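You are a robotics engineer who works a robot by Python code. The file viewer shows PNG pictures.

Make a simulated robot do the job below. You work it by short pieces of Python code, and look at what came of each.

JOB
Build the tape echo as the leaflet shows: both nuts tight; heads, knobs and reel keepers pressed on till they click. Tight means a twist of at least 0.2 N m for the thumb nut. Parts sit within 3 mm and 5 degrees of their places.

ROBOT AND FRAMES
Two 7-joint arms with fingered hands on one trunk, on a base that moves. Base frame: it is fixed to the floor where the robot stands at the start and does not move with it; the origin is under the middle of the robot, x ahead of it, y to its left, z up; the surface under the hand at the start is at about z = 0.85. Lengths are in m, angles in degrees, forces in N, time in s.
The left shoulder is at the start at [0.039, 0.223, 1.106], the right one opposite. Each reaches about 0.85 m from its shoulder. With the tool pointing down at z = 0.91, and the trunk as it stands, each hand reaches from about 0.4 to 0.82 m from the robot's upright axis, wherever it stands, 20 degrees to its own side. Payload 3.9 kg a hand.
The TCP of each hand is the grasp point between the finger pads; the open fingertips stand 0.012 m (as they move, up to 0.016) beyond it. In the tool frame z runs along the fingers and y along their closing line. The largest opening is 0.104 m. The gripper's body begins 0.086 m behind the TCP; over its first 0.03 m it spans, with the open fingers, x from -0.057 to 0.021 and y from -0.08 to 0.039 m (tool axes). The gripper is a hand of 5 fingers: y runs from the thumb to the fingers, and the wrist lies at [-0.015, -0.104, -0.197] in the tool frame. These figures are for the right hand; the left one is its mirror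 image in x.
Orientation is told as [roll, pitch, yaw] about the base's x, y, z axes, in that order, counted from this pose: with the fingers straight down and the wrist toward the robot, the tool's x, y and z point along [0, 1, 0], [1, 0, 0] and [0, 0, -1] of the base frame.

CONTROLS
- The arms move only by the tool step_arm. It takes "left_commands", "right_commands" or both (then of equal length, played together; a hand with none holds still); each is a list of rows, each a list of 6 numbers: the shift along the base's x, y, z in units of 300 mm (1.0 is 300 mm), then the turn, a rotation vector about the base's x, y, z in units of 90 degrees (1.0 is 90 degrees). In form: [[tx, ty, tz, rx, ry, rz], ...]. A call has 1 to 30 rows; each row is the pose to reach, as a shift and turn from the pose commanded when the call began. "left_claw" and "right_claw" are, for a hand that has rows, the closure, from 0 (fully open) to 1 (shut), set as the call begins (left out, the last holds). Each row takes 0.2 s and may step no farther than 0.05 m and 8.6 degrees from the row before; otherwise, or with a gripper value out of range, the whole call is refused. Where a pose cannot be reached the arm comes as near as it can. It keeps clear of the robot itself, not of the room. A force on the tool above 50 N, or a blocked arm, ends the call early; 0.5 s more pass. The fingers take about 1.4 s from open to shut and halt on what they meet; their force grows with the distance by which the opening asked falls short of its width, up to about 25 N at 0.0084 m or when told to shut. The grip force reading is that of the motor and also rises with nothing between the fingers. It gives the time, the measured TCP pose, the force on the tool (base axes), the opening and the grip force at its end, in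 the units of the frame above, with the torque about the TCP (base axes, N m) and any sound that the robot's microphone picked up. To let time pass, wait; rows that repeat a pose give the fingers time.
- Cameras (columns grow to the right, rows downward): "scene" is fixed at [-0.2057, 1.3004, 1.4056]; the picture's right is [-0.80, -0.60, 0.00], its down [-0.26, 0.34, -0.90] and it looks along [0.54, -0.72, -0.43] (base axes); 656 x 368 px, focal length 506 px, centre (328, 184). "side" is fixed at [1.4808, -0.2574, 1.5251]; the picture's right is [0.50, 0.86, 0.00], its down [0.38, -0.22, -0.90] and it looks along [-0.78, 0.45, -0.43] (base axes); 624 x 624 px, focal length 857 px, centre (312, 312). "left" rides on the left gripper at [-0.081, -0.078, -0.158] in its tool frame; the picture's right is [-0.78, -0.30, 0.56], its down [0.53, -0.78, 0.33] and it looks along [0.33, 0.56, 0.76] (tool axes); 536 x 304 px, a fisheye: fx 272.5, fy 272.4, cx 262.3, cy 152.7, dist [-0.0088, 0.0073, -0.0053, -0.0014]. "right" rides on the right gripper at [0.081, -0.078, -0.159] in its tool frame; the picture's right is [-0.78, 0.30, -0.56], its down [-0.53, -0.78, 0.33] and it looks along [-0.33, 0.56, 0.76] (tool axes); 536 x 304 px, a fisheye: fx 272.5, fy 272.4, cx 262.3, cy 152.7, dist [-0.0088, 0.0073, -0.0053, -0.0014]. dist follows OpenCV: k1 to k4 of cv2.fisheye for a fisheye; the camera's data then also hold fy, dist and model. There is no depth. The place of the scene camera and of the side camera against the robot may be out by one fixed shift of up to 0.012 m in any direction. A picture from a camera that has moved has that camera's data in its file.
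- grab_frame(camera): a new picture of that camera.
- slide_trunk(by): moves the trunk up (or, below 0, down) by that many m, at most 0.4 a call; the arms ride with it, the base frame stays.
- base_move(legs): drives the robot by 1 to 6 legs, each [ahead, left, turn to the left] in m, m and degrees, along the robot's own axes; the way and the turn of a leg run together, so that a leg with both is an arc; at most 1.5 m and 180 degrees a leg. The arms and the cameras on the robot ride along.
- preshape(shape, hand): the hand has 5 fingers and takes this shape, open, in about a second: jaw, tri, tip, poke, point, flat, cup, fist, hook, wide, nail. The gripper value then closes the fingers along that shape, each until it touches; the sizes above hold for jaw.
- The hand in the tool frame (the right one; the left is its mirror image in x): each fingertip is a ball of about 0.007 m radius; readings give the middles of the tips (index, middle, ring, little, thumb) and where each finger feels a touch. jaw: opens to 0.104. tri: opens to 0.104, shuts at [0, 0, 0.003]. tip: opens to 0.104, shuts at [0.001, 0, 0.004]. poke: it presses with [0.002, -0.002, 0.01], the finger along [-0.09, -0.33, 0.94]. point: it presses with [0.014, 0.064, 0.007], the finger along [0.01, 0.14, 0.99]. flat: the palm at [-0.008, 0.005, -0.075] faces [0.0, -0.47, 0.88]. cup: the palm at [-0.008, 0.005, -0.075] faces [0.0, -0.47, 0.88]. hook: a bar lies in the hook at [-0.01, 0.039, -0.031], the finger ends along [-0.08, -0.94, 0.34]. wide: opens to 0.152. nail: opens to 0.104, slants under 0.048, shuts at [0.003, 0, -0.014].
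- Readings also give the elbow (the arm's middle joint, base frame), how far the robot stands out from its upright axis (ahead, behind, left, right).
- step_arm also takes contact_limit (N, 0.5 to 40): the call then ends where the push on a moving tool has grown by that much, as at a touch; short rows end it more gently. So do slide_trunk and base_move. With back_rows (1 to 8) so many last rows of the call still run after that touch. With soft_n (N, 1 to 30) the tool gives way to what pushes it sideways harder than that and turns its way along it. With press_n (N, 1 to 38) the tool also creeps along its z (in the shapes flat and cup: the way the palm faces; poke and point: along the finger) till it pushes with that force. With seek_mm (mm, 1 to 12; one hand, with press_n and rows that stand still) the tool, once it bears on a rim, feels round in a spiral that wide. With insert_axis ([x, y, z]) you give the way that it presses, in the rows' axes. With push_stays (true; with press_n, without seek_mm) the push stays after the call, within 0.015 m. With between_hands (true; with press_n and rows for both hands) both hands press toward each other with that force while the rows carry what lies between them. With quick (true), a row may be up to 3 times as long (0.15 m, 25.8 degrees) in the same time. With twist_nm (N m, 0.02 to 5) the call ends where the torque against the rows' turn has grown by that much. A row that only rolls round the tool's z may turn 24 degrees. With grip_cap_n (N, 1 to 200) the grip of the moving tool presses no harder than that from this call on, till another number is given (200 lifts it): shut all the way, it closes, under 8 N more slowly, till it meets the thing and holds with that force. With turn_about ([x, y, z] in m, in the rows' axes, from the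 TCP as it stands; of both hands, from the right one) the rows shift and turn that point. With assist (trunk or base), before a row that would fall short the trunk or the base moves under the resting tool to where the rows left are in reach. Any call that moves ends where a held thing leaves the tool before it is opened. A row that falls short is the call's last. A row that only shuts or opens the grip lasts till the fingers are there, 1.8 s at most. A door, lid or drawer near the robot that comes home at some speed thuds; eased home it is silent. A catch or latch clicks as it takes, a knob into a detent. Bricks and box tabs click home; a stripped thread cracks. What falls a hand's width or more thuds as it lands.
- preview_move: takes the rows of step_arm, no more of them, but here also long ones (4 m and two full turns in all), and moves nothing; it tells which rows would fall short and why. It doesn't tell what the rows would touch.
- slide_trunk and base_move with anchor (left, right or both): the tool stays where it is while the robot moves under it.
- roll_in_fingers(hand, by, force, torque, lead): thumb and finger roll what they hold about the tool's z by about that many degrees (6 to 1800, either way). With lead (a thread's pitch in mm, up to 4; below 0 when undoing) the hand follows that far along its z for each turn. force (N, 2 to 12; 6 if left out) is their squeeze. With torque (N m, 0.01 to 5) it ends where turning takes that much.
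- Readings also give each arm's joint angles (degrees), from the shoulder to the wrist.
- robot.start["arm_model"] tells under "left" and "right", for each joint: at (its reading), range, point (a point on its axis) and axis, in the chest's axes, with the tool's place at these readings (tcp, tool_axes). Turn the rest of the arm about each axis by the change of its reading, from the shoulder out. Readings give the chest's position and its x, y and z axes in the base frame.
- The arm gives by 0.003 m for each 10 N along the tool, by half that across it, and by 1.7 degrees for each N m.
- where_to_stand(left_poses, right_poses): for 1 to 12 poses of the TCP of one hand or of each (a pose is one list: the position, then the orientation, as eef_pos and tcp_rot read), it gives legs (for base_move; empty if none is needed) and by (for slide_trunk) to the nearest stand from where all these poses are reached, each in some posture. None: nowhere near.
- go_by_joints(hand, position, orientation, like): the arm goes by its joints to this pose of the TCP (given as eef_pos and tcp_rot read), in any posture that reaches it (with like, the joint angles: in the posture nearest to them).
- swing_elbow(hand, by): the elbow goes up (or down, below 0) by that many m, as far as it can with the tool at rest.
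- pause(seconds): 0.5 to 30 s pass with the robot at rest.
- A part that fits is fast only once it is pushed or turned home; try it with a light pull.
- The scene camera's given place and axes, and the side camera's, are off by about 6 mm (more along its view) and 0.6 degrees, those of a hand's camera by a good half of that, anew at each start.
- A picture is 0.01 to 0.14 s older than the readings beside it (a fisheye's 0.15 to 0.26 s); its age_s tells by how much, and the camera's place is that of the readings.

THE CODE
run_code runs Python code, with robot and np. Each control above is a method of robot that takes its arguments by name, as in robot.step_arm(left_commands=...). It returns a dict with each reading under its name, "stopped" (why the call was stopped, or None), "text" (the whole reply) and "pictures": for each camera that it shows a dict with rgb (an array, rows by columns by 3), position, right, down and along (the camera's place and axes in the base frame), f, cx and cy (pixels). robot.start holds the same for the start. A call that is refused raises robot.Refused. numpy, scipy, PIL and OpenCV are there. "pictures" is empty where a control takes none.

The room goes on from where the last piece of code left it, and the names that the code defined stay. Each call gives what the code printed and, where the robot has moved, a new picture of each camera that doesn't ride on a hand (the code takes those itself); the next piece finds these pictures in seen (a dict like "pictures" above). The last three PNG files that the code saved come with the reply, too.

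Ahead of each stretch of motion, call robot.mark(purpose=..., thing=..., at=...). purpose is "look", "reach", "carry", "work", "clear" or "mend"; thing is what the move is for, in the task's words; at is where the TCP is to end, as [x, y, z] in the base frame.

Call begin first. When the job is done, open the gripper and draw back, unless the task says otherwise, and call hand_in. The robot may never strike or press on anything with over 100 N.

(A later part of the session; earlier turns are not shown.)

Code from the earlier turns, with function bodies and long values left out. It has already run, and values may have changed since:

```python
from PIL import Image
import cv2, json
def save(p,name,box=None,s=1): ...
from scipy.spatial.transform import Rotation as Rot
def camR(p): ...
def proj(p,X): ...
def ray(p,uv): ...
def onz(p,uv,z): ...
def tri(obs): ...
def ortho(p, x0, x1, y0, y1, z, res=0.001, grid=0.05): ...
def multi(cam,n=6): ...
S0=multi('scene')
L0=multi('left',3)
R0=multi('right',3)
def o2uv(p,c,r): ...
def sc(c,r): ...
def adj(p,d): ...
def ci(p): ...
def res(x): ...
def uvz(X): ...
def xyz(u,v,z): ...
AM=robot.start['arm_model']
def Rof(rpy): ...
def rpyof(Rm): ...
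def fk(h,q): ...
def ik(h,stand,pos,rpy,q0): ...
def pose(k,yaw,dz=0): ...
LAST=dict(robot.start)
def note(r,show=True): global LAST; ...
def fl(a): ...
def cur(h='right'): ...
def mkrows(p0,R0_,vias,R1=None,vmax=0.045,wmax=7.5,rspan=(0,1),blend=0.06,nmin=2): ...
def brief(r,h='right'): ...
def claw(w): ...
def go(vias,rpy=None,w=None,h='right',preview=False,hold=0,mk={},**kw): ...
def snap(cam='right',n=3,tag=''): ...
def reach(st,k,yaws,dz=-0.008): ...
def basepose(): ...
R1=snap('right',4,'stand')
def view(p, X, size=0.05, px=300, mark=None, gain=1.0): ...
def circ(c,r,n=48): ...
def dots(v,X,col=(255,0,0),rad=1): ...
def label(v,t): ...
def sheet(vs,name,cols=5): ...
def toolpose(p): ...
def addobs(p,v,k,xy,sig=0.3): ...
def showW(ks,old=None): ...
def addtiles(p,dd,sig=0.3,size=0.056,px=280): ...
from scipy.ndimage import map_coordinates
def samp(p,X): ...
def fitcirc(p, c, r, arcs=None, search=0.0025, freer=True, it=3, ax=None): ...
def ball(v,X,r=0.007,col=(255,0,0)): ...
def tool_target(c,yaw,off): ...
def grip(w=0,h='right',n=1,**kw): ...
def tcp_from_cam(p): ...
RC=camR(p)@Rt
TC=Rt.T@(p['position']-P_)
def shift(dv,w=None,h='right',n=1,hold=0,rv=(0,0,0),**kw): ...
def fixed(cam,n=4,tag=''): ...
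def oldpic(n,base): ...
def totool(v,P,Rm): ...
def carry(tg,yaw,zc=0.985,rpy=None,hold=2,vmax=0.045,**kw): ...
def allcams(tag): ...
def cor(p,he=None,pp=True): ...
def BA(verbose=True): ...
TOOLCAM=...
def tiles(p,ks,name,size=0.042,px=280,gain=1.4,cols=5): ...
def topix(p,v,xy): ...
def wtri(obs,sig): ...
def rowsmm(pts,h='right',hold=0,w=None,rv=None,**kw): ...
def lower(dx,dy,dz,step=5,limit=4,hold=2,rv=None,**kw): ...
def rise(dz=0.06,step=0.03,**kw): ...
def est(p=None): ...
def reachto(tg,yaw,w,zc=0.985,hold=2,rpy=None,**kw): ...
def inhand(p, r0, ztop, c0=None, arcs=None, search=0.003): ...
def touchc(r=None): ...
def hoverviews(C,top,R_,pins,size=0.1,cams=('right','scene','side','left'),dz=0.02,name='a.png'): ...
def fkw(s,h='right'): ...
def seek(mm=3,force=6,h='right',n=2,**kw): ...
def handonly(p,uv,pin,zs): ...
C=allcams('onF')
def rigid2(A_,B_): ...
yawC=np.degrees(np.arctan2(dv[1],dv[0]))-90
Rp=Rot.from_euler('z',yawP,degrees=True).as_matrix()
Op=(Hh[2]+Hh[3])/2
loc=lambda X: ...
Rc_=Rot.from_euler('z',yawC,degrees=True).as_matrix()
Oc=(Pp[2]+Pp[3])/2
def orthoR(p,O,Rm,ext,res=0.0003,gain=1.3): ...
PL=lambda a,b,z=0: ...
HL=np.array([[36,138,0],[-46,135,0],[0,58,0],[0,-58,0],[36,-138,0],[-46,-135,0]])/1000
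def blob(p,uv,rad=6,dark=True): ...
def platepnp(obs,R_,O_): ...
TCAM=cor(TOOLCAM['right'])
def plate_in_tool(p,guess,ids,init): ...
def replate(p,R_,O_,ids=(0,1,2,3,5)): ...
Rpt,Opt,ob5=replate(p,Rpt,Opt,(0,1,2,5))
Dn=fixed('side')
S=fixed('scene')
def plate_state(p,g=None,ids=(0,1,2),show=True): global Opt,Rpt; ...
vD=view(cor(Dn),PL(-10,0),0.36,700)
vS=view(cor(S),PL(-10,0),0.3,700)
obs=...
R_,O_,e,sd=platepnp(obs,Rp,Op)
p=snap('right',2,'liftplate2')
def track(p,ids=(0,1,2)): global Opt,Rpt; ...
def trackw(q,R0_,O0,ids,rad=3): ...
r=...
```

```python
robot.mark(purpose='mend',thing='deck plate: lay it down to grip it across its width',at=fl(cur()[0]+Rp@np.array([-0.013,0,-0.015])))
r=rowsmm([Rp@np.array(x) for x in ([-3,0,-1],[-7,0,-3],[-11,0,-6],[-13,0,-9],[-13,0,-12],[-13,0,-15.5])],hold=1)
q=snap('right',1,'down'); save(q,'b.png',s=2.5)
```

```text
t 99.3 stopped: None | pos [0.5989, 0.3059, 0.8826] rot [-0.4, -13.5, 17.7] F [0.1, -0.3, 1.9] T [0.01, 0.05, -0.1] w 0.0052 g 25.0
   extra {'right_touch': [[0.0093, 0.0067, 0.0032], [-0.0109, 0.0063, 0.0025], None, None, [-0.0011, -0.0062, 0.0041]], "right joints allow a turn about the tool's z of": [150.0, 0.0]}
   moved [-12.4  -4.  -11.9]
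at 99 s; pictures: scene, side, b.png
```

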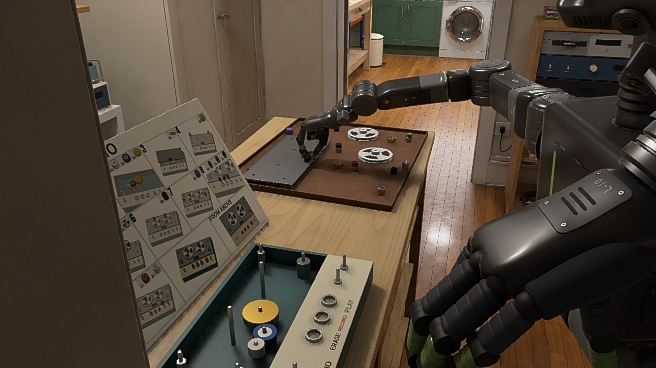

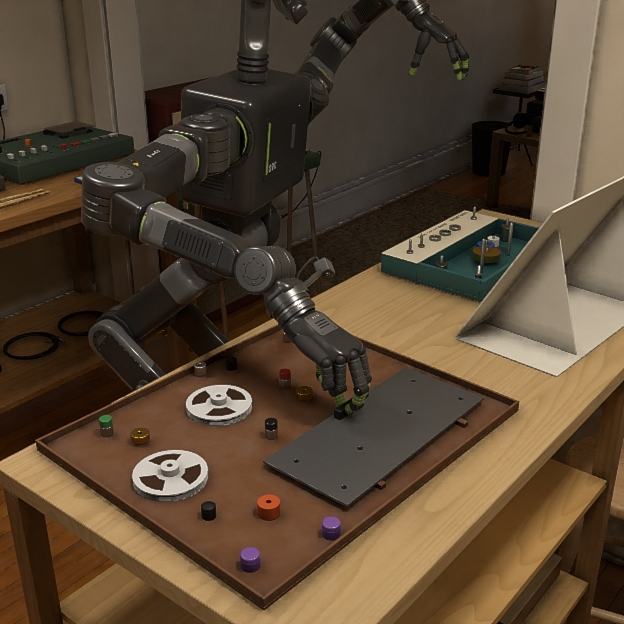

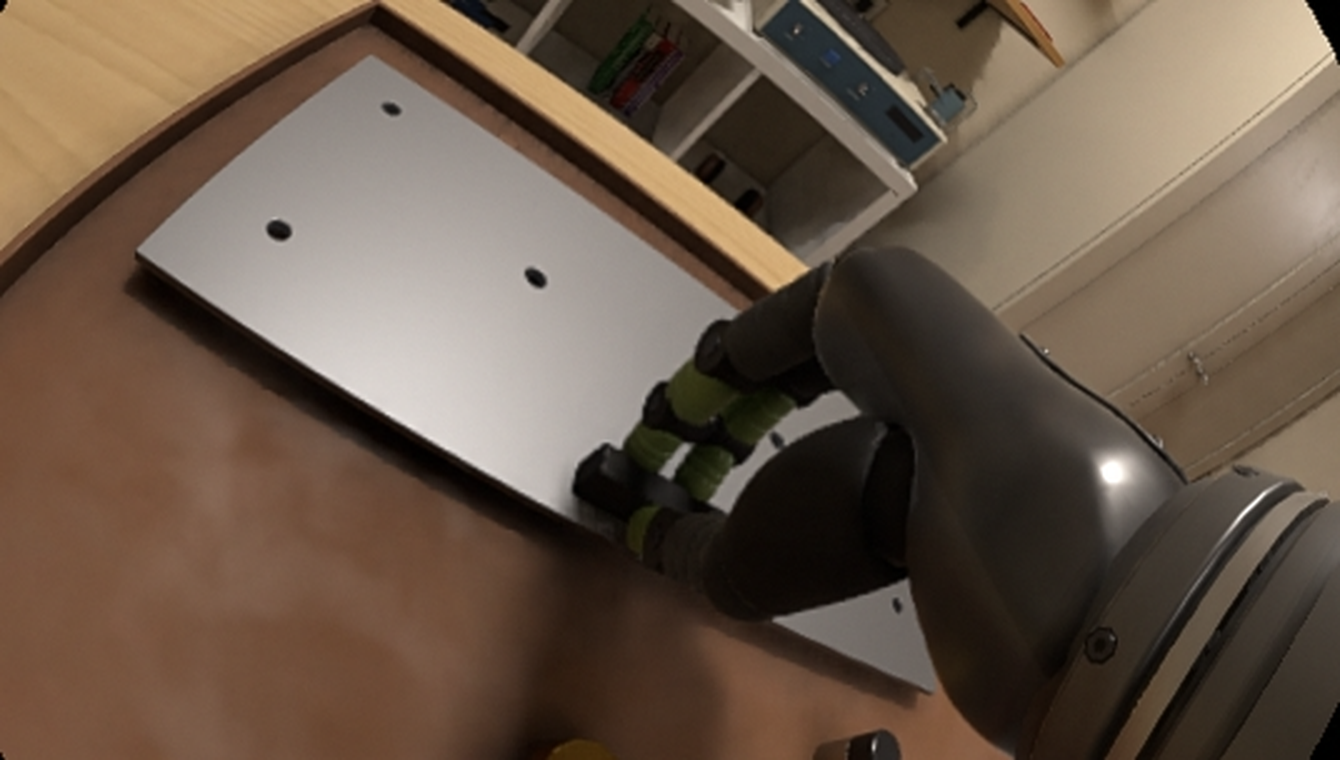

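```python
r=grip(0.024)
r=rise(0.055,0.028)
r=note(robot.preshape(shape='wide',hand='right')); brief(r); print(r['right_fingertips'])
r=note(robot.pause(seconds=0.5))
p=snap('right',3,'wide'); save(p,'b.png',s=2.5)
Dn=fixed('side'); S=fixed('scene'); P_,Rt=cur(); Pw,Rw=est(p),Rt
VW=[view(cor(q),P_+Rt@np.array([0,0,-0.03]),0.22,700,gain=1.7) for q in (Dn,S)]; sheet(VW,'a.png',2)
def reach2(st,pos,rpy):
    q,e,el=ik('right',st,pos,rpy,[95,40,-95,85,-115,58,-130]); rg=np.array(AM['right']['range'])
    return (np.round(q).tolist(),round(e,1),round(np.minimum(q-rg[:,0],rg[:,1]-q).min()))
for st in ((0.013,0.552,35.5),(0.013,0.47,35.5),(0.013,0.43,35.5),(0.013,0.39,35.5)):
    print(st,'pick',reach2(st,PL(-20,0,-5),[0,3,18]),'place',reach2(st,Oc+Rc_@np.array([-0.006,0,-0.04]),[0,3,21]))
```

```text
t 102.7 stopped: None | pos [0.5993, 0.3055, 0.8825] rot [-0.4, -13.3, 17.7] F [0.0, -0.5, -0.1] T [0.01, 0.01, -0.05] w 0.0234 g 0.0
   extra {'left_mean force': [-0.14, 0.1, 0.1], 'right_mean force': [0.2, -0.11, -0.61], "right joints allow a turn about the tool's z of": [150.0, 0.0]}
   tips [[0.0087, 0.0196, 0.0043], [-0.0094, 0.0186, 0.004], [-0.0249, -0.0067, -0.0566], [-0.036, -0.0081, -0.0623], [0.0006, -0.0197, 0.0035]]
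t 103.6 stopped: None | pos [0.5987, 0.3064, 0.9337] rot [-0.4, -13.3, 17.7] F [-0.1, -0.3, 0.2] T [0.01, 0.05, -0.01] w 0.0234 g 0.1
   extra {"right joints allow a turn about the tool's z of": [140.0, 0.0]}
t 104.5 stopped: None | pos [0.6005, 0.3061, 0.9334] rot [-0.3, -13.2, 17.7] F [0.2, -0.4, -0.2] T [-0.01, 0.01, 0.0] w 0.147 g 0.1
[[0.0063, 0.0815, -0.0132], [-0.0112, 0.0787, -0.0093], [-0.0289, 0.0743, -0.0109], [-0.0459, 0.0701, -0.0292], [-0.0009, -0.0827, -0.0142]]
(0.013, 0.552, 35.5) pick ([98.0, 68.0, -105.0, 55.0, -90.0, 45.0, -170.0], np.float64(16.3), 2) place ([106.0, 8.0, -106.0, 85.0, -113.0, 78.0, -84.0], np.float64(0.0), 31)
(0.013, 0.47, 35.5) pick ([89.0, 66.0, -88.0, 62.0, -100.0, 52.0, -163.0], np.float64(0.0), 9) place ([103.0, -6.0, -103.0, 65.0, -112.0, 79.0, -90.0], np.float64(0.0), 17)
(0.013, 0.43, 35.5) pick ([90.0, 64.0, -90.0, 67.0, -104.0, 53.0, -155.0], np.float64(0.0), 17) place ([100.0, -15.0, -101.0, 51.0, -113.0, 79.0, -95.0], np.float64(0.0), 8)
(0.013, 0.39, 35.5) pick ([91.0, 62.0, -92.0, 70.0, -108.0, 54.0, -147.0], np.float64(0.0), 25) place ([94.0, -21.0, -90.0, 41.0, -125.0, 80.0, -101.0], np.float64(9.9), 2)
at 105 s; pictures: scene, side, b.png, a.png
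```

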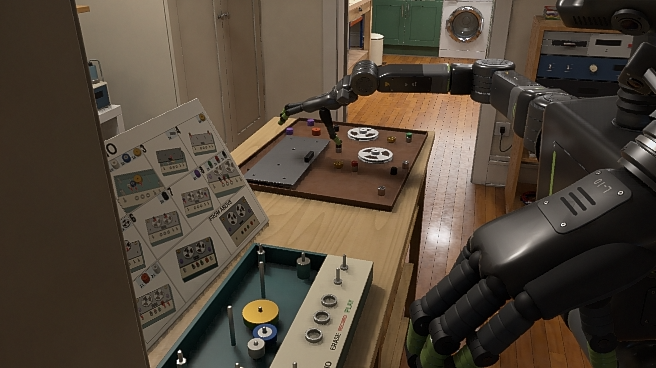

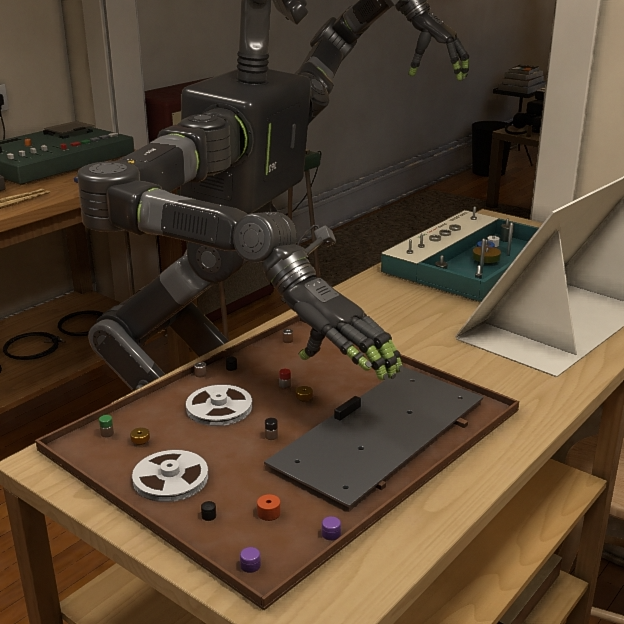

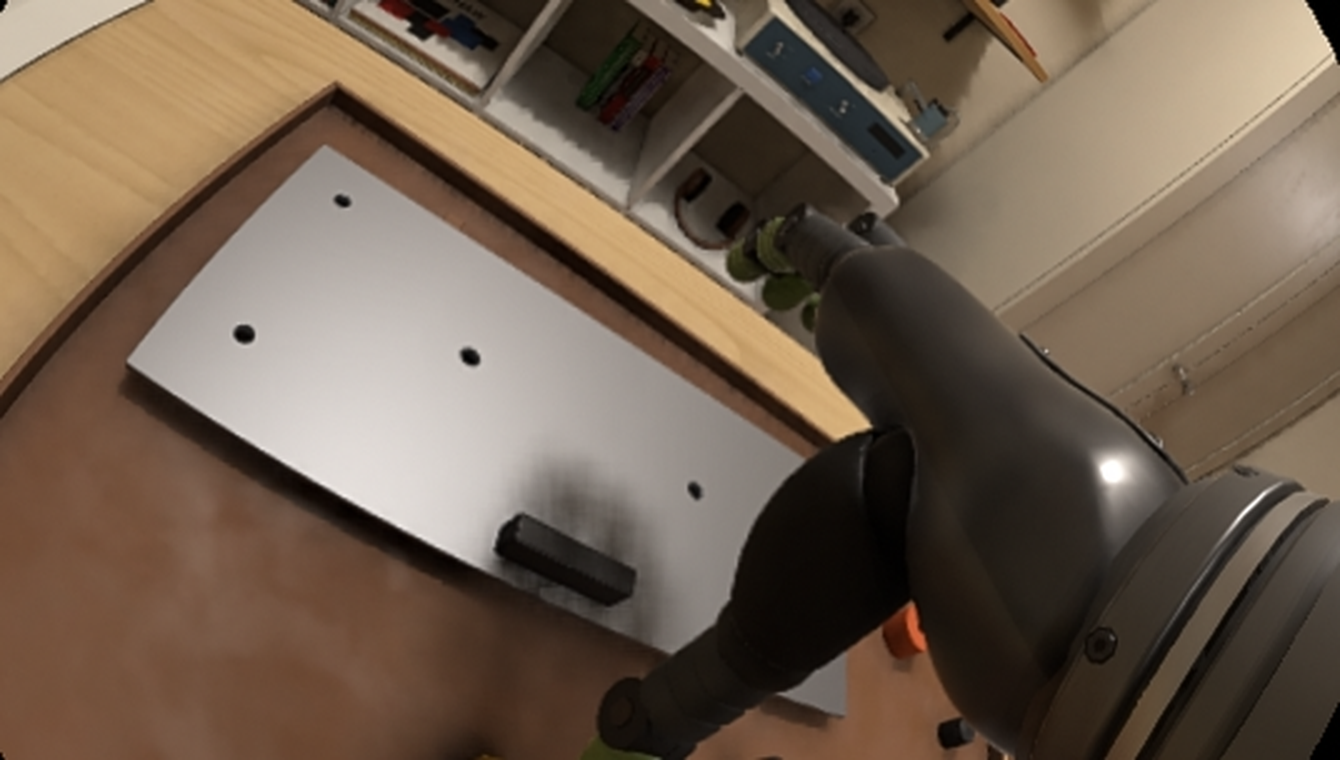

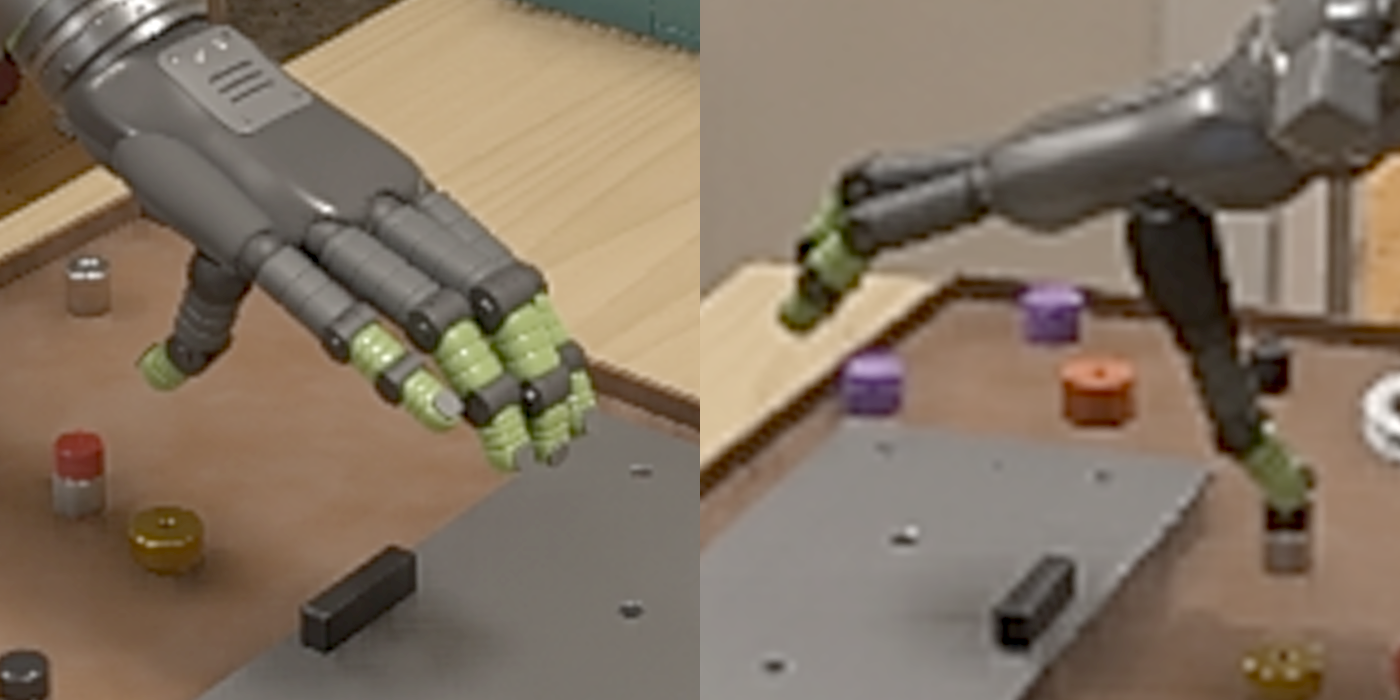

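```python
a,b=tcp_from_cam(p)
Rpt,Opt,ob5=plate_in_tool(p,np.array([(342,201),(244,334),(470,356),(695,491)])/2.5-0.3,[0,1,2,3],(b.T@Rp,b.T@(Op-a)))
Rp=Rot.from_euler('z',Rot.from_matrix(b@Rpt).as_euler('xyz')[2]).as_matrix(); Op=a+b@Opt; print(Op,Rot.from_matrix(b@Rpt).as_euler('xyz',degrees=True))
vD=view(cor(Dn),Op,0.4,1000,gain=1.6); dots(vD,Op+HL@Rp.T,rad=1.5); dots(vD,[PL(a_,b_) for a_ in (-80,61) for b_ in (163,-163)],(0,255,255),1.5); save(vD,'a.png')
Image.fromarray(orthoR(cor(p),Op,Rp,(-0.11,0.12,0.06,0.22),0.00025,1.5)).save('b.png')
q=cor(R1)
print('casing',[np.round(uvz(onz(q,np.array(x)/2.5,0.85)),3).tolist() for x in ((132,262),(190,215),(205,207),(300,148),(75,315),(550,27))])
print('right side',[np.round(uvz(onz(cor(S0),x,0)),2).tolist() for x in ((472,183),(510,218),(540,221),(610,270))],[np.round(uvz(onz(cor(R0),x,0)),2).tolist() for x in ((275,65),(330,100))])
def ikm(h,st,pos,rpy,seeds):
    best=None
    for s0 in seeds:
        q,e,el=ik(h,st,pos,rpy,s0); rg=np.array(AM[h]['range']); m=np.minimum(q-rg[:,0],rg[:,1]-q).min()
        print('   ',h,np.round(q),round(e,1),'margin',round(m),'elbow',np.round(uvz(el),2))
yawP=Rot.from_matrix(Rp).as_euler('xyz',degrees=True)[2]
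for nm,st,O,Rm,yw in (('pick',(0.02,0.1,19),Op,Rp,yawP),('place',(0.0,0.69,21),Oc-[0,0,0.03],Rc_,yawC)):
    print(nm)
    ikm('right',st,O+Rm@np.array([-0.01,-0.17,0]),[10,0,yw],[[95,60,-95,70,-105,55,-150]])
    ikm('left',st,O+Rm@np.array([-0.01,0.17,0]),[-10,0,yw],[LAST['left_joint angles'],[95,60,95,70,105,-55,150]])
```

```text
res [ 0.  -0.1  0.1 -0.1 -0.3  0.3  0.1 -0.1] sd [0.13 0.22 0.36] [0.39 0.27 0.14]
[0.66534254 0.3261971  0.86647744] [ 0.09481711 -0.13295302 20.34442712]
casing [[0.397, 1.034, 0.85], [0.452, 1.039, 0.85], [0.465, 1.037, 0.85], [0.557, 1.039, 0.85], [0.342, 1.028, 0.85], [0.885, 1.041, 0.85]]
right side [[0.21, -1.79, 0.0], [-0.01, -1.38, 0.0], [-0.17, -1.4, 0.0], [-0.46, -1.0, 0.0]] [[1.84, -0.92, 0.0], [1.75, -1.52, 0.0]]
pick
    right [  92.   28.  -94.   58. -102.   48. -143.] 0.0 margin 29 elbow [ 0.35 -0.27  1.09]
    left [ 76.  24. -60.  62.  51. -64.  37.] 0.0 margin 47 elbow [0.36 0.44 1.01]
    left [114. -21. 142.  62.  87.  35. 137.] 0.0 margin 2 elbow [0.36 0.21 1.19]
place
    right [  95.   48.  -92.  109. -122.   64. -108.] 0.0 margin 35 elbow [0.28 0.24 1.1 ]
    left [ 66.  48. -53. 109.  51. -79.  54.] 0.0 margin 35 elbow [0.24 1.15 1.  ]
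    left [168.  58. 145. 142. -58. -47. 170.] 224.3 margin 2 elbow [0.1  1.2  1.26]
at 105 s; pictures: a.png, b.png
```

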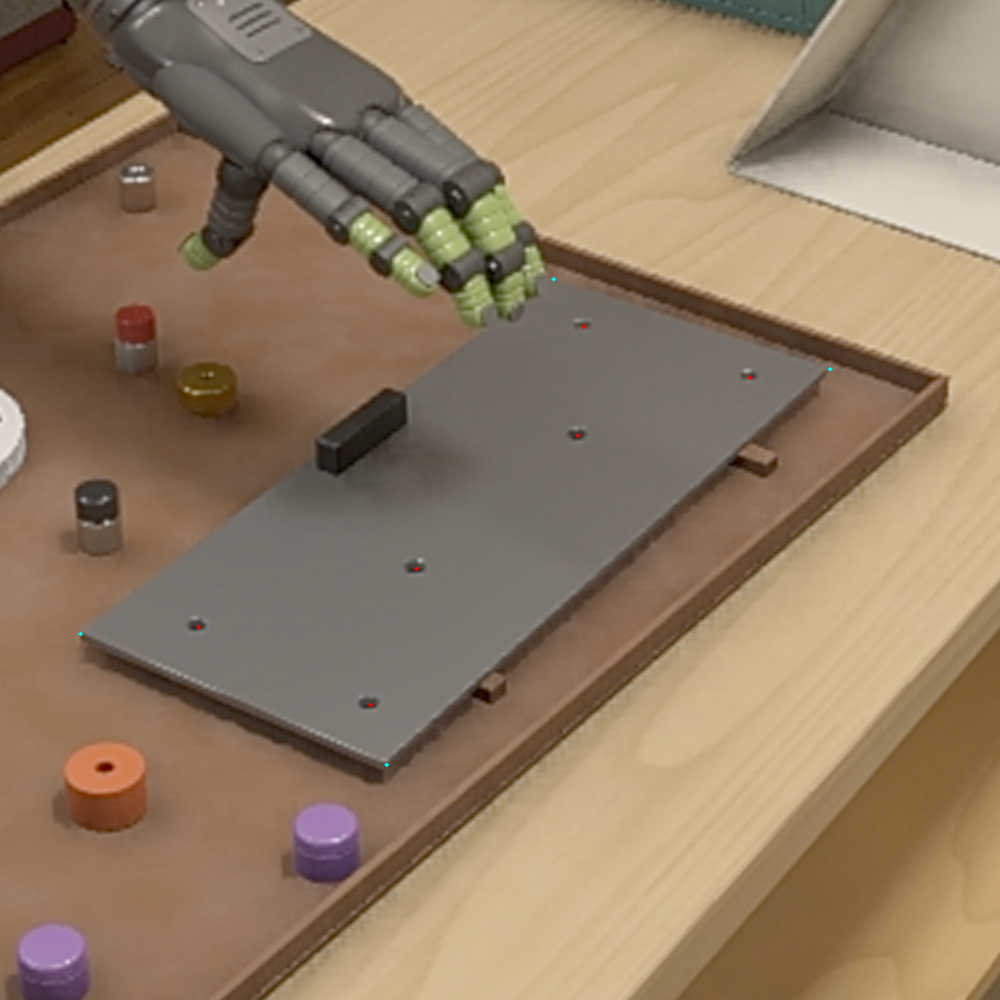

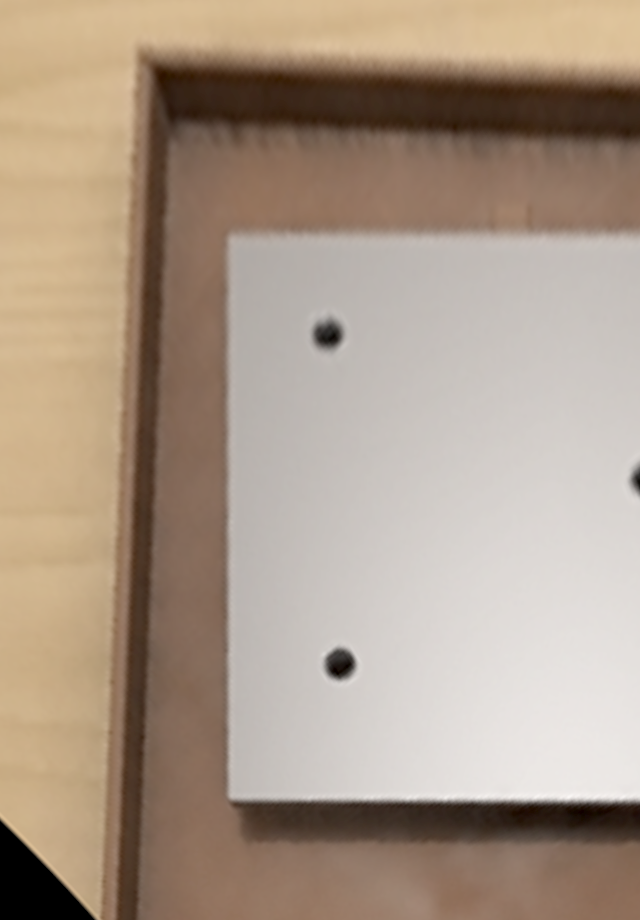

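```python
def drive(u,v,hd,turn_first=False,**kw):
    x,y,h0=basepose(); dw=xyz(u,v,0)-[x,y,0]; dl=Rot.from_euler('z',-(hd if turn_first else h0),degrees=True).apply(dw)
    legs=[[float(dl[0]),float(dl[1]),0]]
    if abs(hd-h0)>1.5: legs=[[0,0,float(hd-h0)]]+legs if turn_first else legs+[[0,0,float(hd-h0)]]
    else: dl=Rot.from_euler('z',-h0,degrees=True).apply(dw); legs=[[float(dl[0]),float(dl[1]),0]]
    r=note(robot.base_move(legs=legs,**kw)); brief(r); print('   stand',np.round(uvz(np.r_[basepose()[:2],0])[:2],3),basepose()[2]); return r
robot.mark(purpose='mend',thing='deck plate: step in front of it to take it with both hands',at=fl(cur()[0]))
r=drive(0.02,0.085,20.5,anchor='right'); brief(r,'left')
r=note(robot.preshape(shape='tip',hand='right')); print(r['right_fingertips'])
r=note(robot.preshape(shape='tip',hand='left')); print(r['left_fingertips'],r['right_joint angles'],r['left_joint angles'])
Lq=snap('left',3,'pickstand'); save(Lq,'a.png',s=2.5)
```

```text
t 117.1 stopped: None | pos [0.6013, 0.3062, 0.9335] rot [-0.4, -13.4, 17.6] F [0.2, 0.2, -1.1] T [-0.03, -0.02, 0.01] w 0.1519 g 0.1
   stand [0.019 0.089] 20.5
t 117.1 stopped: None | pos [0.1389, 0.5669, 1.1563] rot [-0.1, 0.0, 20.4] F [-0.5, 0.4, 0.3] T [0.02, -0.01, -0.01] w 0.1035 g 0.1
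[[0.0, 0.0591, 0.0023], [-0.0091, -0.003, -0.0461], [-0.0252, -0.0074, -0.0535], [-0.0365, -0.0082, -0.0553], [0.0014, -0.0603, 0.0019]]
[[-0.0005, 0.0578, 0.0021], [0.0089, -0.0031, -0.0422], [0.0258, -0.0068, -0.0503], [0.0366, -0.0092, -0.0562], [0.0001, -0.0594, 0.0028]] [95.4, 15.5, -90.7, 81.4, -138.8, 73.5, -103.4] [50.3, 107.7, 0.5, 120.5, 109.4, -88.2, 29.1]
at 121 s; pictures: scene, side, a.png
```

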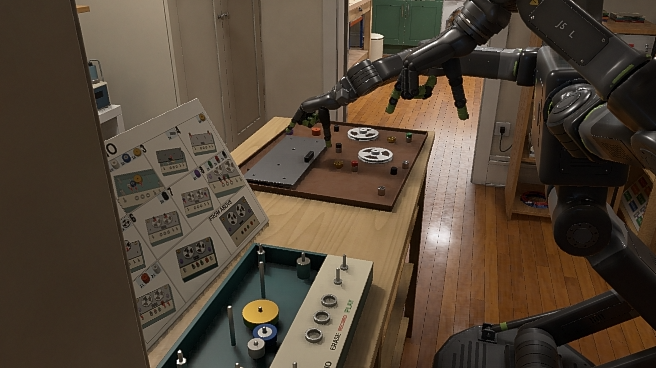

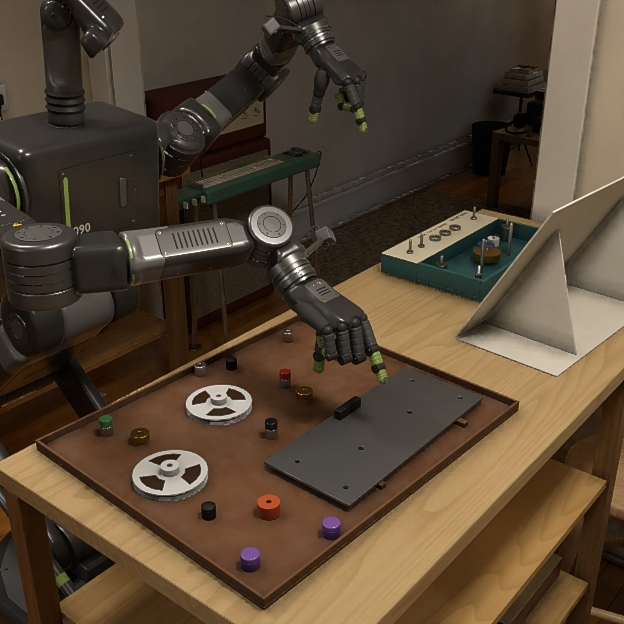

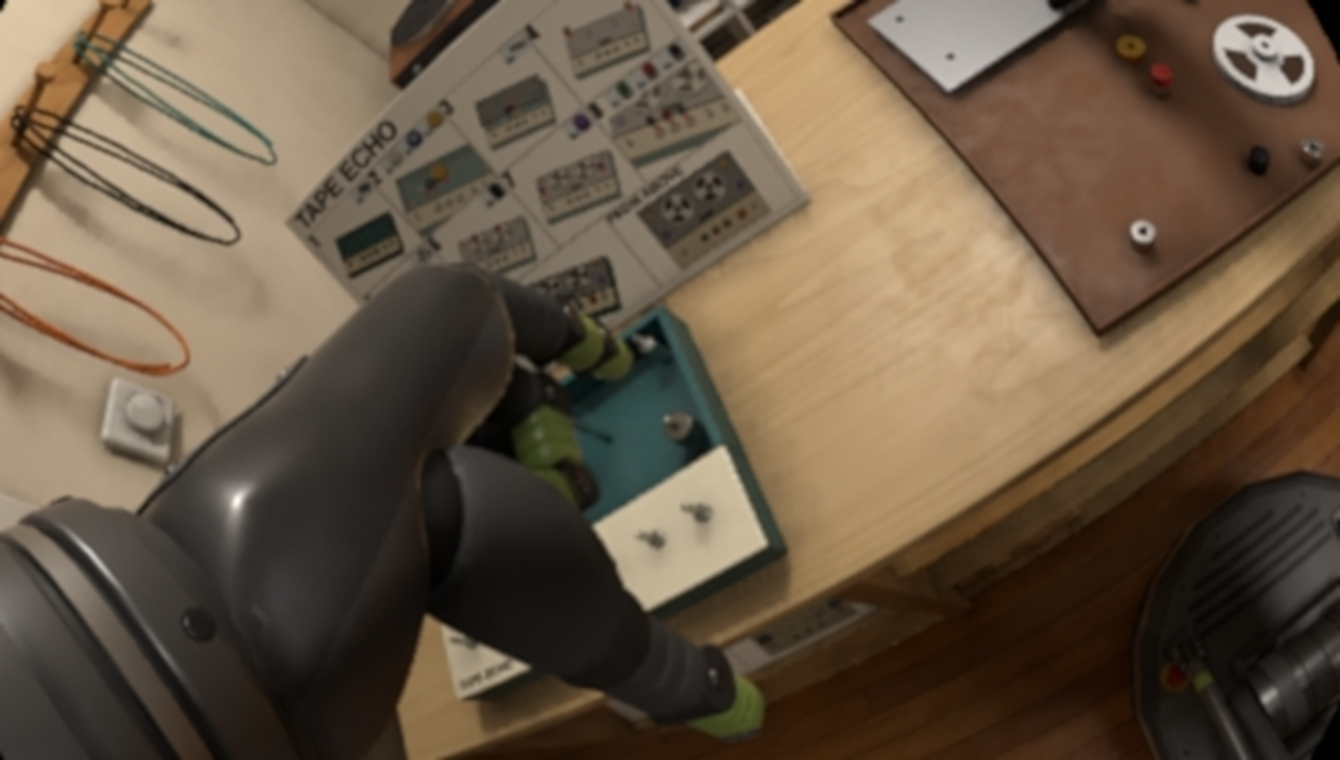

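```python
def go2(vR,rpyR,vL,rpyL,w=None,hold=0,preview=False,mk={},**kw):
    def gen(h,v,rpy,n=2):
        p0,R0_=cur(h); return mkrows(p0,R0_,v,Rof(rpy) if rpy is not None else None,**{**mk,'nmin':n})
    n=max(len(gen('right',vR,rpyR)),len(gen('left',vL,rpyL))); a=gen('right',vR,rpyR,n); b=gen('left',vL,rpyL,n); assert len(a)==len(b)
    a+=[a[-1]]*hold; b+=[b[-1]]*hold
    if preview:
        t=robot.preview_move(right_commands=a,left_commands=b)['text']; print(len(a),t); return t
    k=dict(right_commands=a,left_commands=b)
    if w is not None: k.update(right_claw=claw(w),left_claw=claw(w))
    r=note(robot.step_arm(**k,**kw)); brief(r); brief({**r,'text':''},'left'); return r
tR_=PL(-9,-175); tL_=PL(-9,174.2); tR_[2]=tL_[2]=0.8661
rR=[13,0,yawP]; rL=[-13,0,yawP]; up=np.array([0,0,0.025])
vR=[tR_+[0,0,0.075],tR_+up]; vL=[xyz(0.62,0.27,1.03),tL_+[0,0,0.09],tL_+up]
t=go2(vR,rR,vL,rL,preview=True,mk=dict(rspan=(0.03,0.85)))
assert 'fall short' not in t
robot.mark(purpose='reach',thing='deck plate, by its two ends',at=fl(tR_))
r=go2(vR,rR,vL,rL,w=0.088,hold=5,mk=dict(rspan=(0.03,0.85)))
print(r['right_fingertips'],r['left_fingertips'],r['right_joint angles'],r['left_joint angles'])
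C=allcams('overends'); save(C['right'],'a.png',s=2.5); save(C['left'],'b.png',s=2.5)
```

```text
16 left hand would fall short: row 13, 14, 15, 16 (row 13: joint 1, 2 at its end (1 is at the shoulder); short by 0.04 m and 1.0 degrees; another posture of the arm reaches the last pose; with assist the robot looks for a place from which the rows are in reach)
left fingertips at the last pose, as now bent (base frame): [[0.651, 0.505, 0.891], [0.586, 0.502, 0.936], [0.578, 0.517, 0.941], [0.572, 0.529, 0.945], [0.541, 0.464, 0.891]]
right fingertips at the last pose, as now bent (base frame): [[0.771, 0.177, 0.889], [0.72, 0.137, 0.934], [0.723, 0.119, 0.939], [0.726, 0.108, 0.942], [0.66, 0.136, 0.889]]
Traceback (most recent call last):
  File "code56", line 16, in <module>
    assert 'fall short' not in t
           ^^^^^^^^^^^^^^^^^^^^^
AssertionError
at 123 s; pictures: scene, side
```

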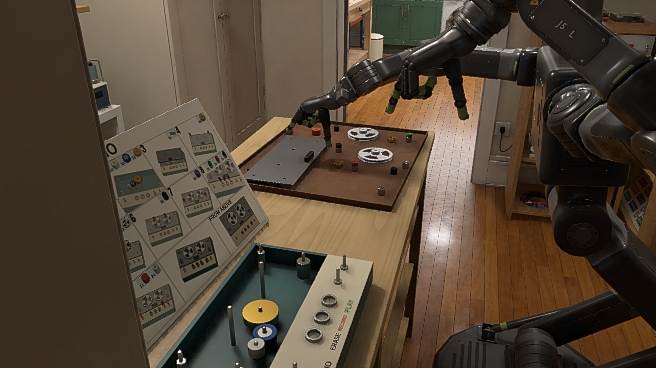

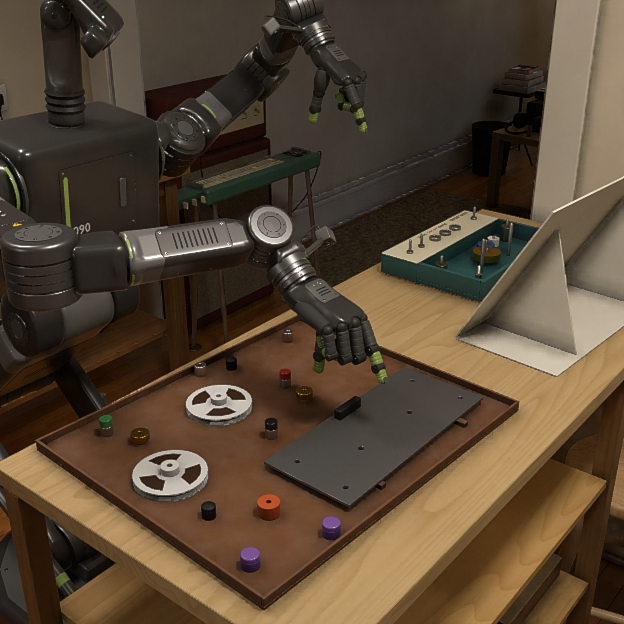

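```python
def curstand(): x,y,h0=basepose(); return (*uvz([x,y,0])[:2],h0)
def fkq(h,q):
    s=LAST; a,b,P=fk(h,q); Cx=np.array(s['chest axes']).T; o=np.array(s['chest position']); return Cx@a+o,Cx@b,[Cx@x+o for x in P]
mid=xyz(0.64,0.255,1.0)
q1,e,el=ik('left',curstand(),mid,rL,[90,30,-85,70,78,-60,37]); print(np.round(q1),e,uvz(el))
q0=np.array(LAST['left_joint angles'])
for f in np.linspace(0,1,9):
    a,b,P=fkq('left',q0+(q1-q0)*f); print(round(f,2),np.round(uvz(a),3),'index',np.round(uvz(a+b@np.array([0,0.06,0])),3),'elbow',np.round(uvz(P[3]),2),np.round(rpyof(b)))
```

```text
[ 97.  40. -77.  86.  71. -70.  52.] 0.00018895577767632645 [0.31643096 0.51076909 1.11799482]
0.0 [0.324 0.482 1.158] index [0.384 0.483 1.158] elbow [-0.    0.63  1.19] [-0.  0. 20.]
0.12 [0.364 0.491 1.138] index [0.424 0.494 1.14 ] elbow [0.03 0.64 1.15] [-9. -1. 23.]
0.25 [0.409 0.487 1.114] index [0.469 0.492 1.115] elbow [0.07 0.64 1.12] [-17.  -1.  25.]
0.38 [0.456 0.47  1.089] index [0.516 0.475 1.088] elbow [0.11 0.64 1.1 ] [-22.   0.  25.]
0.5 [0.502 0.439 1.064] index [0.562 0.444 1.062] elbow [0.15 0.63 1.08] [-25.   2.  25.]
0.62 [0.545 0.398 1.042] index [0.605 0.402 1.039] elbow [0.2  0.61 1.08] [-25.   3.  24.]
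0.75 [0.582 0.35  1.024] index [0.642 0.353 1.021] elbow [0.25 0.58 1.08] [-23.   3.  23.]
0.88 [0.614 0.301 1.01 ] index [0.674 0.303 1.008] elbow [0.29 0.55 1.1 ] [-19.   2.  22.]
1.0 [0.641 0.255 1.002] index [0.701 0.255 1.002] elbow [0.32 0.51 1.12] [-13.  -0.  20.]
at 123 s; pictures: none, as the robot has not moved
```

```python
robot.mark(purpose='reach',thing='deck plate, by its two ends',at=fl(tL_))
r=note(robot.go_by_joints(hand='left',position=fl(mid),orientation=fl(rL),like=[92,40,-78,86,70,-69,50])); brief(r,'left'); print(r['left_joint angles'])
vR=[tR_+[0,0,0.075],tR_+up]; vL=[tL_+[0,0,0.09],tL_+up]
t=go2(vR,rR,vL,rL,preview=True,mk=dict(rspan=(0.03,0.85)))
assert 'fall short' not in t
r=go2(vR,rR,vL,rL,w=0.088,hold=5,mk=dict(rspan=(0.03,0.85),vmax=0.035))
print(r['right_fingertips'],r['left_fingertips'],r['right_joint angles'],r['left_joint angles'])
C=allcams('overends'); save(C['right'],'a.png',s=2.5); save(C['left'],'b.png',s=2.5)
```

```text
t 127.2 stopped: None | pos [0.5136, 0.4588, 1.0001] rot [-13.1, 0.2, 20.5] F [0.3, 0.4, 0.7] T [-0.04, 0.0, -0.03] w 0.0975 g 0.1
[93.9, 39.5, -72.0, 87.4, 68.2, -73.1, 51.8]
8 every row is in reach
left fingertips at the last pose, as now bent (base frame): [[0.651, 0.506, 0.889], [0.586, 0.503, 0.935], [0.578, 0.518, 0.939], [0.572, 0.529, 0.943], [0.541, 0.465, 0.889]]
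right fingertips at the last pose, as now bent (base frame): [[0.771, 0.177, 0.889], [0.72, 0.137, 0.935], [0.723, 0.119, 0.939], [0.726, 0.108, 0.942], [0.66, 0.136, 0.889]]
t 131.7 stopped: None | pos [0.7158, 0.1559, 0.8927] rot [13.1, -0.2, 20.5] F [0.4, 0.2, 0.0] T [-0.01, -0.03, -0.01] w 0.0851 g 0.1
   extra {'left_mean force': [0.01, 0.07, 0.06], 'right_mean force': [0.19, -0.07, -0.03], "left joints allow a turn about the tool's z of": [50.0, -70.0], "right joints allow a turn about the tool's z of": [70.0, -10.0]}
t 131.7 stopped: None | pos [0.5968, 0.4859, 0.8902] rot [-13.0, -0.1, 20.3] F [0.7, -0.1, 0.4] T [-0.01, 0.01, -0.01] w 0.0868 g 0.1
   extra {'left_mean force': [0.01, 0.07, 0.06], 'right_mean force': [0.19, -0.07, -0.03], "left joints allow a turn about the tool's z of": [50.0, -70.0], "right joints allow a turn about the tool's z of": [70.0, -10.0]}
[[0.0002, 0.0507, 0.0044], [-0.0089, -0.004, -0.0472], [-0.0252, -0.0071, -0.0547], [-0.0364, -0.0079, -0.062], [0.0002, -0.0523, 0.0032]] [[-0.0001, 0.0504, 0.0042], [0.0092, -0.0035, -0.0465], [0.0245, -0.0073, -0.0544], [0.0366, -0.0078, -0.0622], [0.0, -0.0518, 0.0029]] [88.9, 32.8, -81.5, 62.2, -106.8, 53.5, -143.8] [85.4, 27.4, -74.2, 61.1, 65.3, -57.5, 38.9]
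at 132 s; pictures: scene, side, a.png, b.png
```

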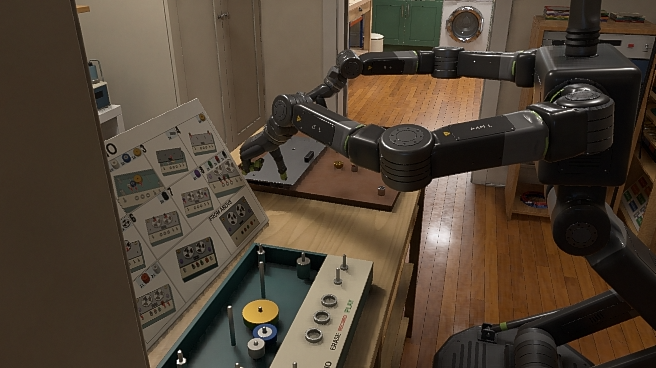

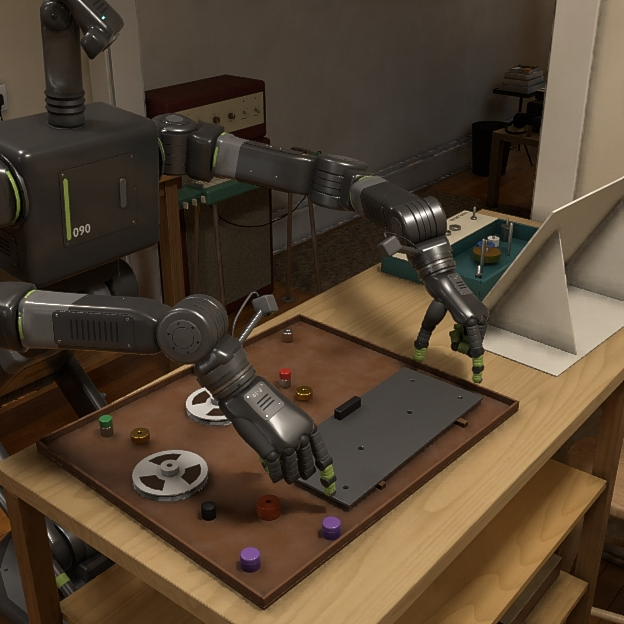

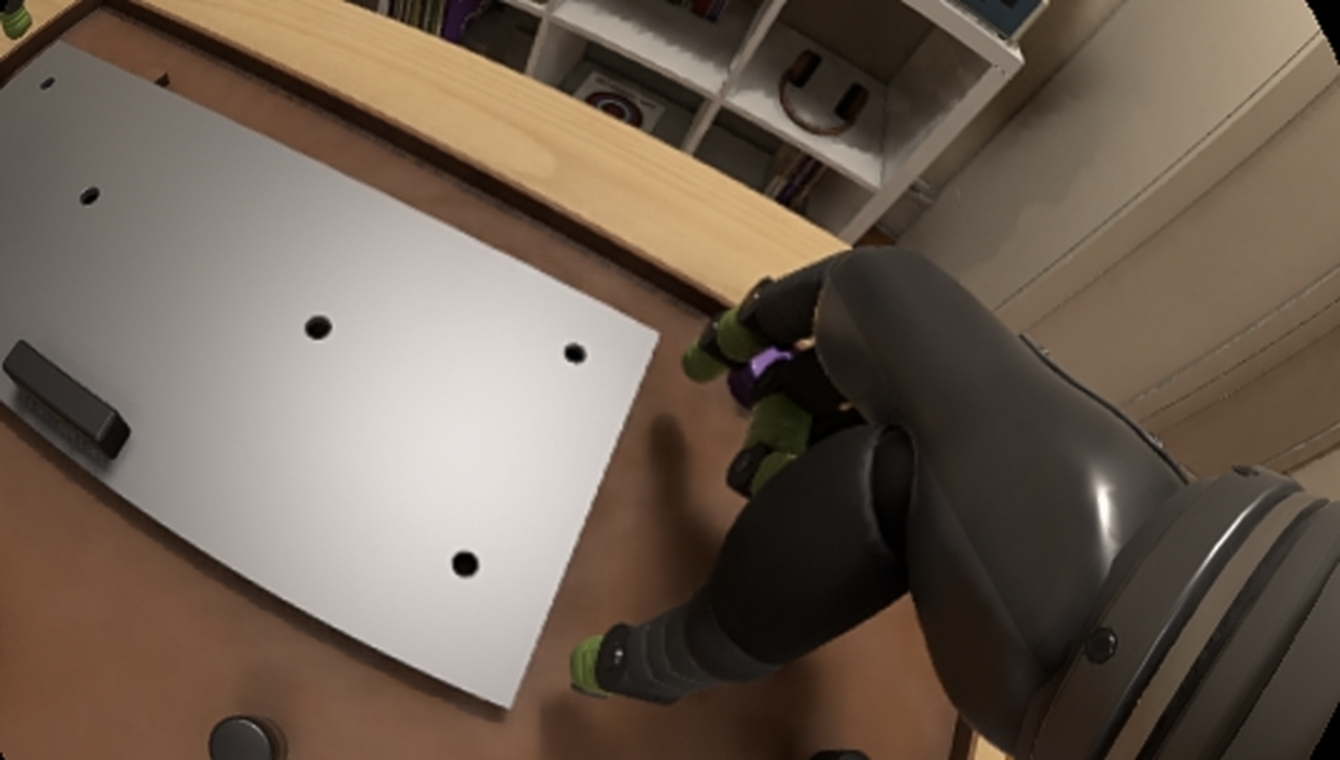

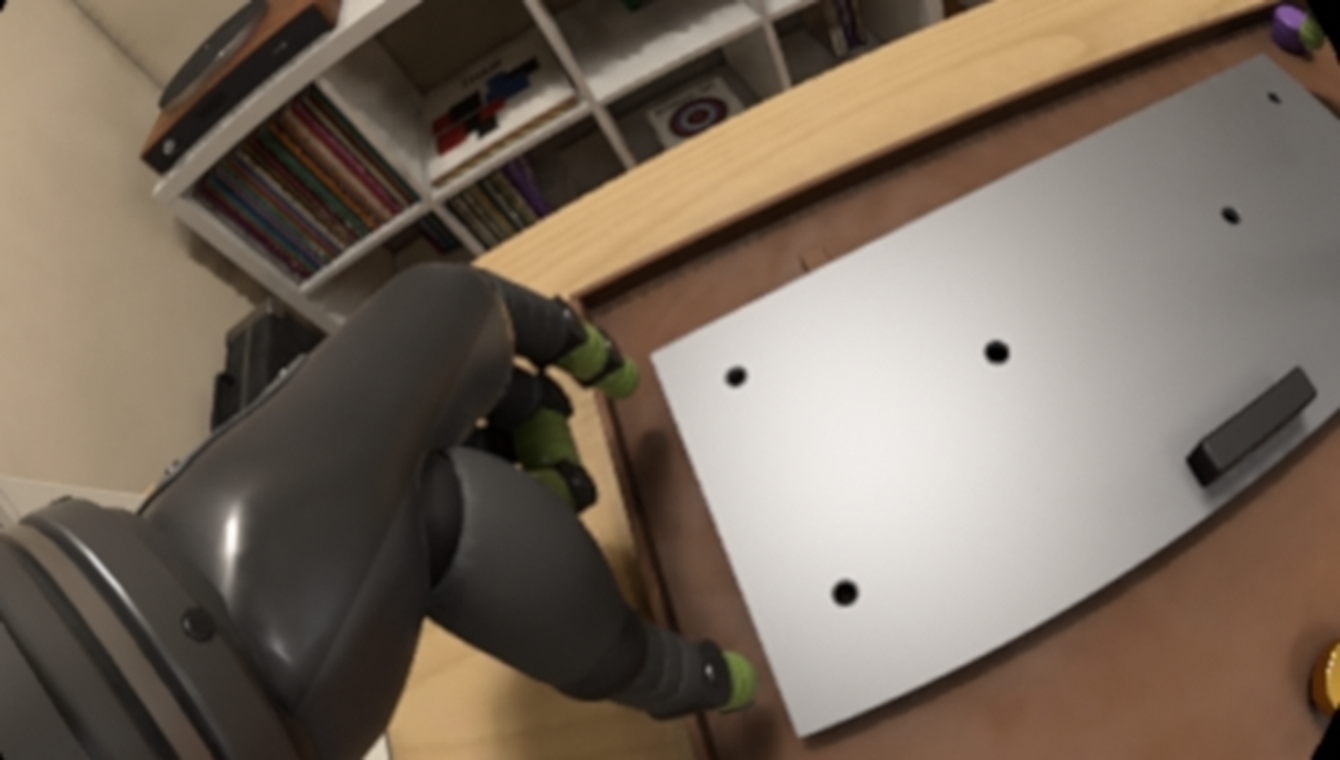

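```python
Pl,Rl=np.array(robot.start['left_eef_pos']),Rof(robot.start['left_tcp_rot']); pl=robot.start['pictures']['left']
RCL=camR(pl)@Rl; TCL=Rl.T@(pl['position']-Pl); print(TCL)
TOOLCAM['left']=dict({k:L0[k] for k in ('f','fy','cx','cy','dist','model')},cam='left',position=TCL,right=RCL[0],down=RCL[1],along=RCL[2])
def tcp_from_cam(p):
    rc,tc=(RCL,TCL) if p.get('cam')=='left' else (RC,TC)
    Rt=camR(p).T@rc; return np.asarray(p['position'])-Rt@tc,Rt
IDS={'right':[2,3,4,5],'left':[0,1,2,3]}; PT={}
def pnp_hand(p,R_w=None,O_w=None,show=True):
    h=p['cam']; T=cor(TOOLCAM[h]); a,b=tcp_from_cam(p)
    R_,O_=(b.T@R_w,b.T@(O_w-a)) if R_w is not None else PT[h]
    obs=[(T,HL[i],blob(p,blob(p,proj(T,O_+R_@HL[i]),12),9),0.2) for i in IDS[h]]
    R_,O_,e,sd=platepnp(obs,R_,O_); PT[h]=(R_,O_)
    tips=[R_.T@(np.array(p['state'][h+'_fingertips'][i])-O_) for i in (0,4)]
    if show: print(h,'res',np.abs(e).max(),'TCP in plate',np.round(-R_.T@O_*1000,1),np.round(rpyof(R_.T),1),'tips',np.round(np.array(tips)*1000,1).tolist(),'| world',np.round(a+b@O_,4),np.round(Rot.from_matrix(b@R_).as_euler('xyz',degrees=True),2))
    return R_,O_
for h in ('right','left'):
    pnp_hand(C[h],Rp,Op); print('   by reading',np.round((cur(h)[0]-Op)@Rp*1000,1))
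vs=[]
for h in ('right','left'):
    T=dict(cor(TOOLCAM[h]),rgb=C[h]['rgb'])
    for i in (0,4):
        X=np.array(LAST[h+'_fingertips'][i]); a,b=tcp_from_cam(C[h]); v=view(cor(C[h],pp=False),a+b@X,0.04,300,gain=1.4); ball(v,a+b@X); vs.append(v)
for k in ('side','scene'):
    for i in (0,4):
        P_,Rt=cur('left'); X=P_+Rt@np.array(LAST['left_fingertips'][i]); v=view(cor(C[k]),X,0.04,300,gain=1.6); ball(v,X); vs.append(v)
sheet(vs,'a.png',4)
```

```text
[-0.08113636 -0.07833206 -0.15666352]
right res 0.4 TCP in plate [ -10.  -177.1   25.1] [13.2  0.5  0.3] tips [[40.6, -175.7, 20.4], [-62.3, -176.4, 22.5]] | world [0.6647 0.3253 0.8657] [ 0.1  -0.35 20.22]
   by reading [ -11.9 -177.2   26.2]
left res 0.1 TCP in plate [ -6.9 173.2  25.4] [-12.9   0.2  -0. ] tips [[43.5, 172.1, 21.2], [-58.7, 172.6, 22.8]] | world [0.6639 0.3264 0.8675] [ 0.04 -0.12 20.27]
   by reading [ -8.7 173.6  23.7]
at 132 s; pictures: a.png
```

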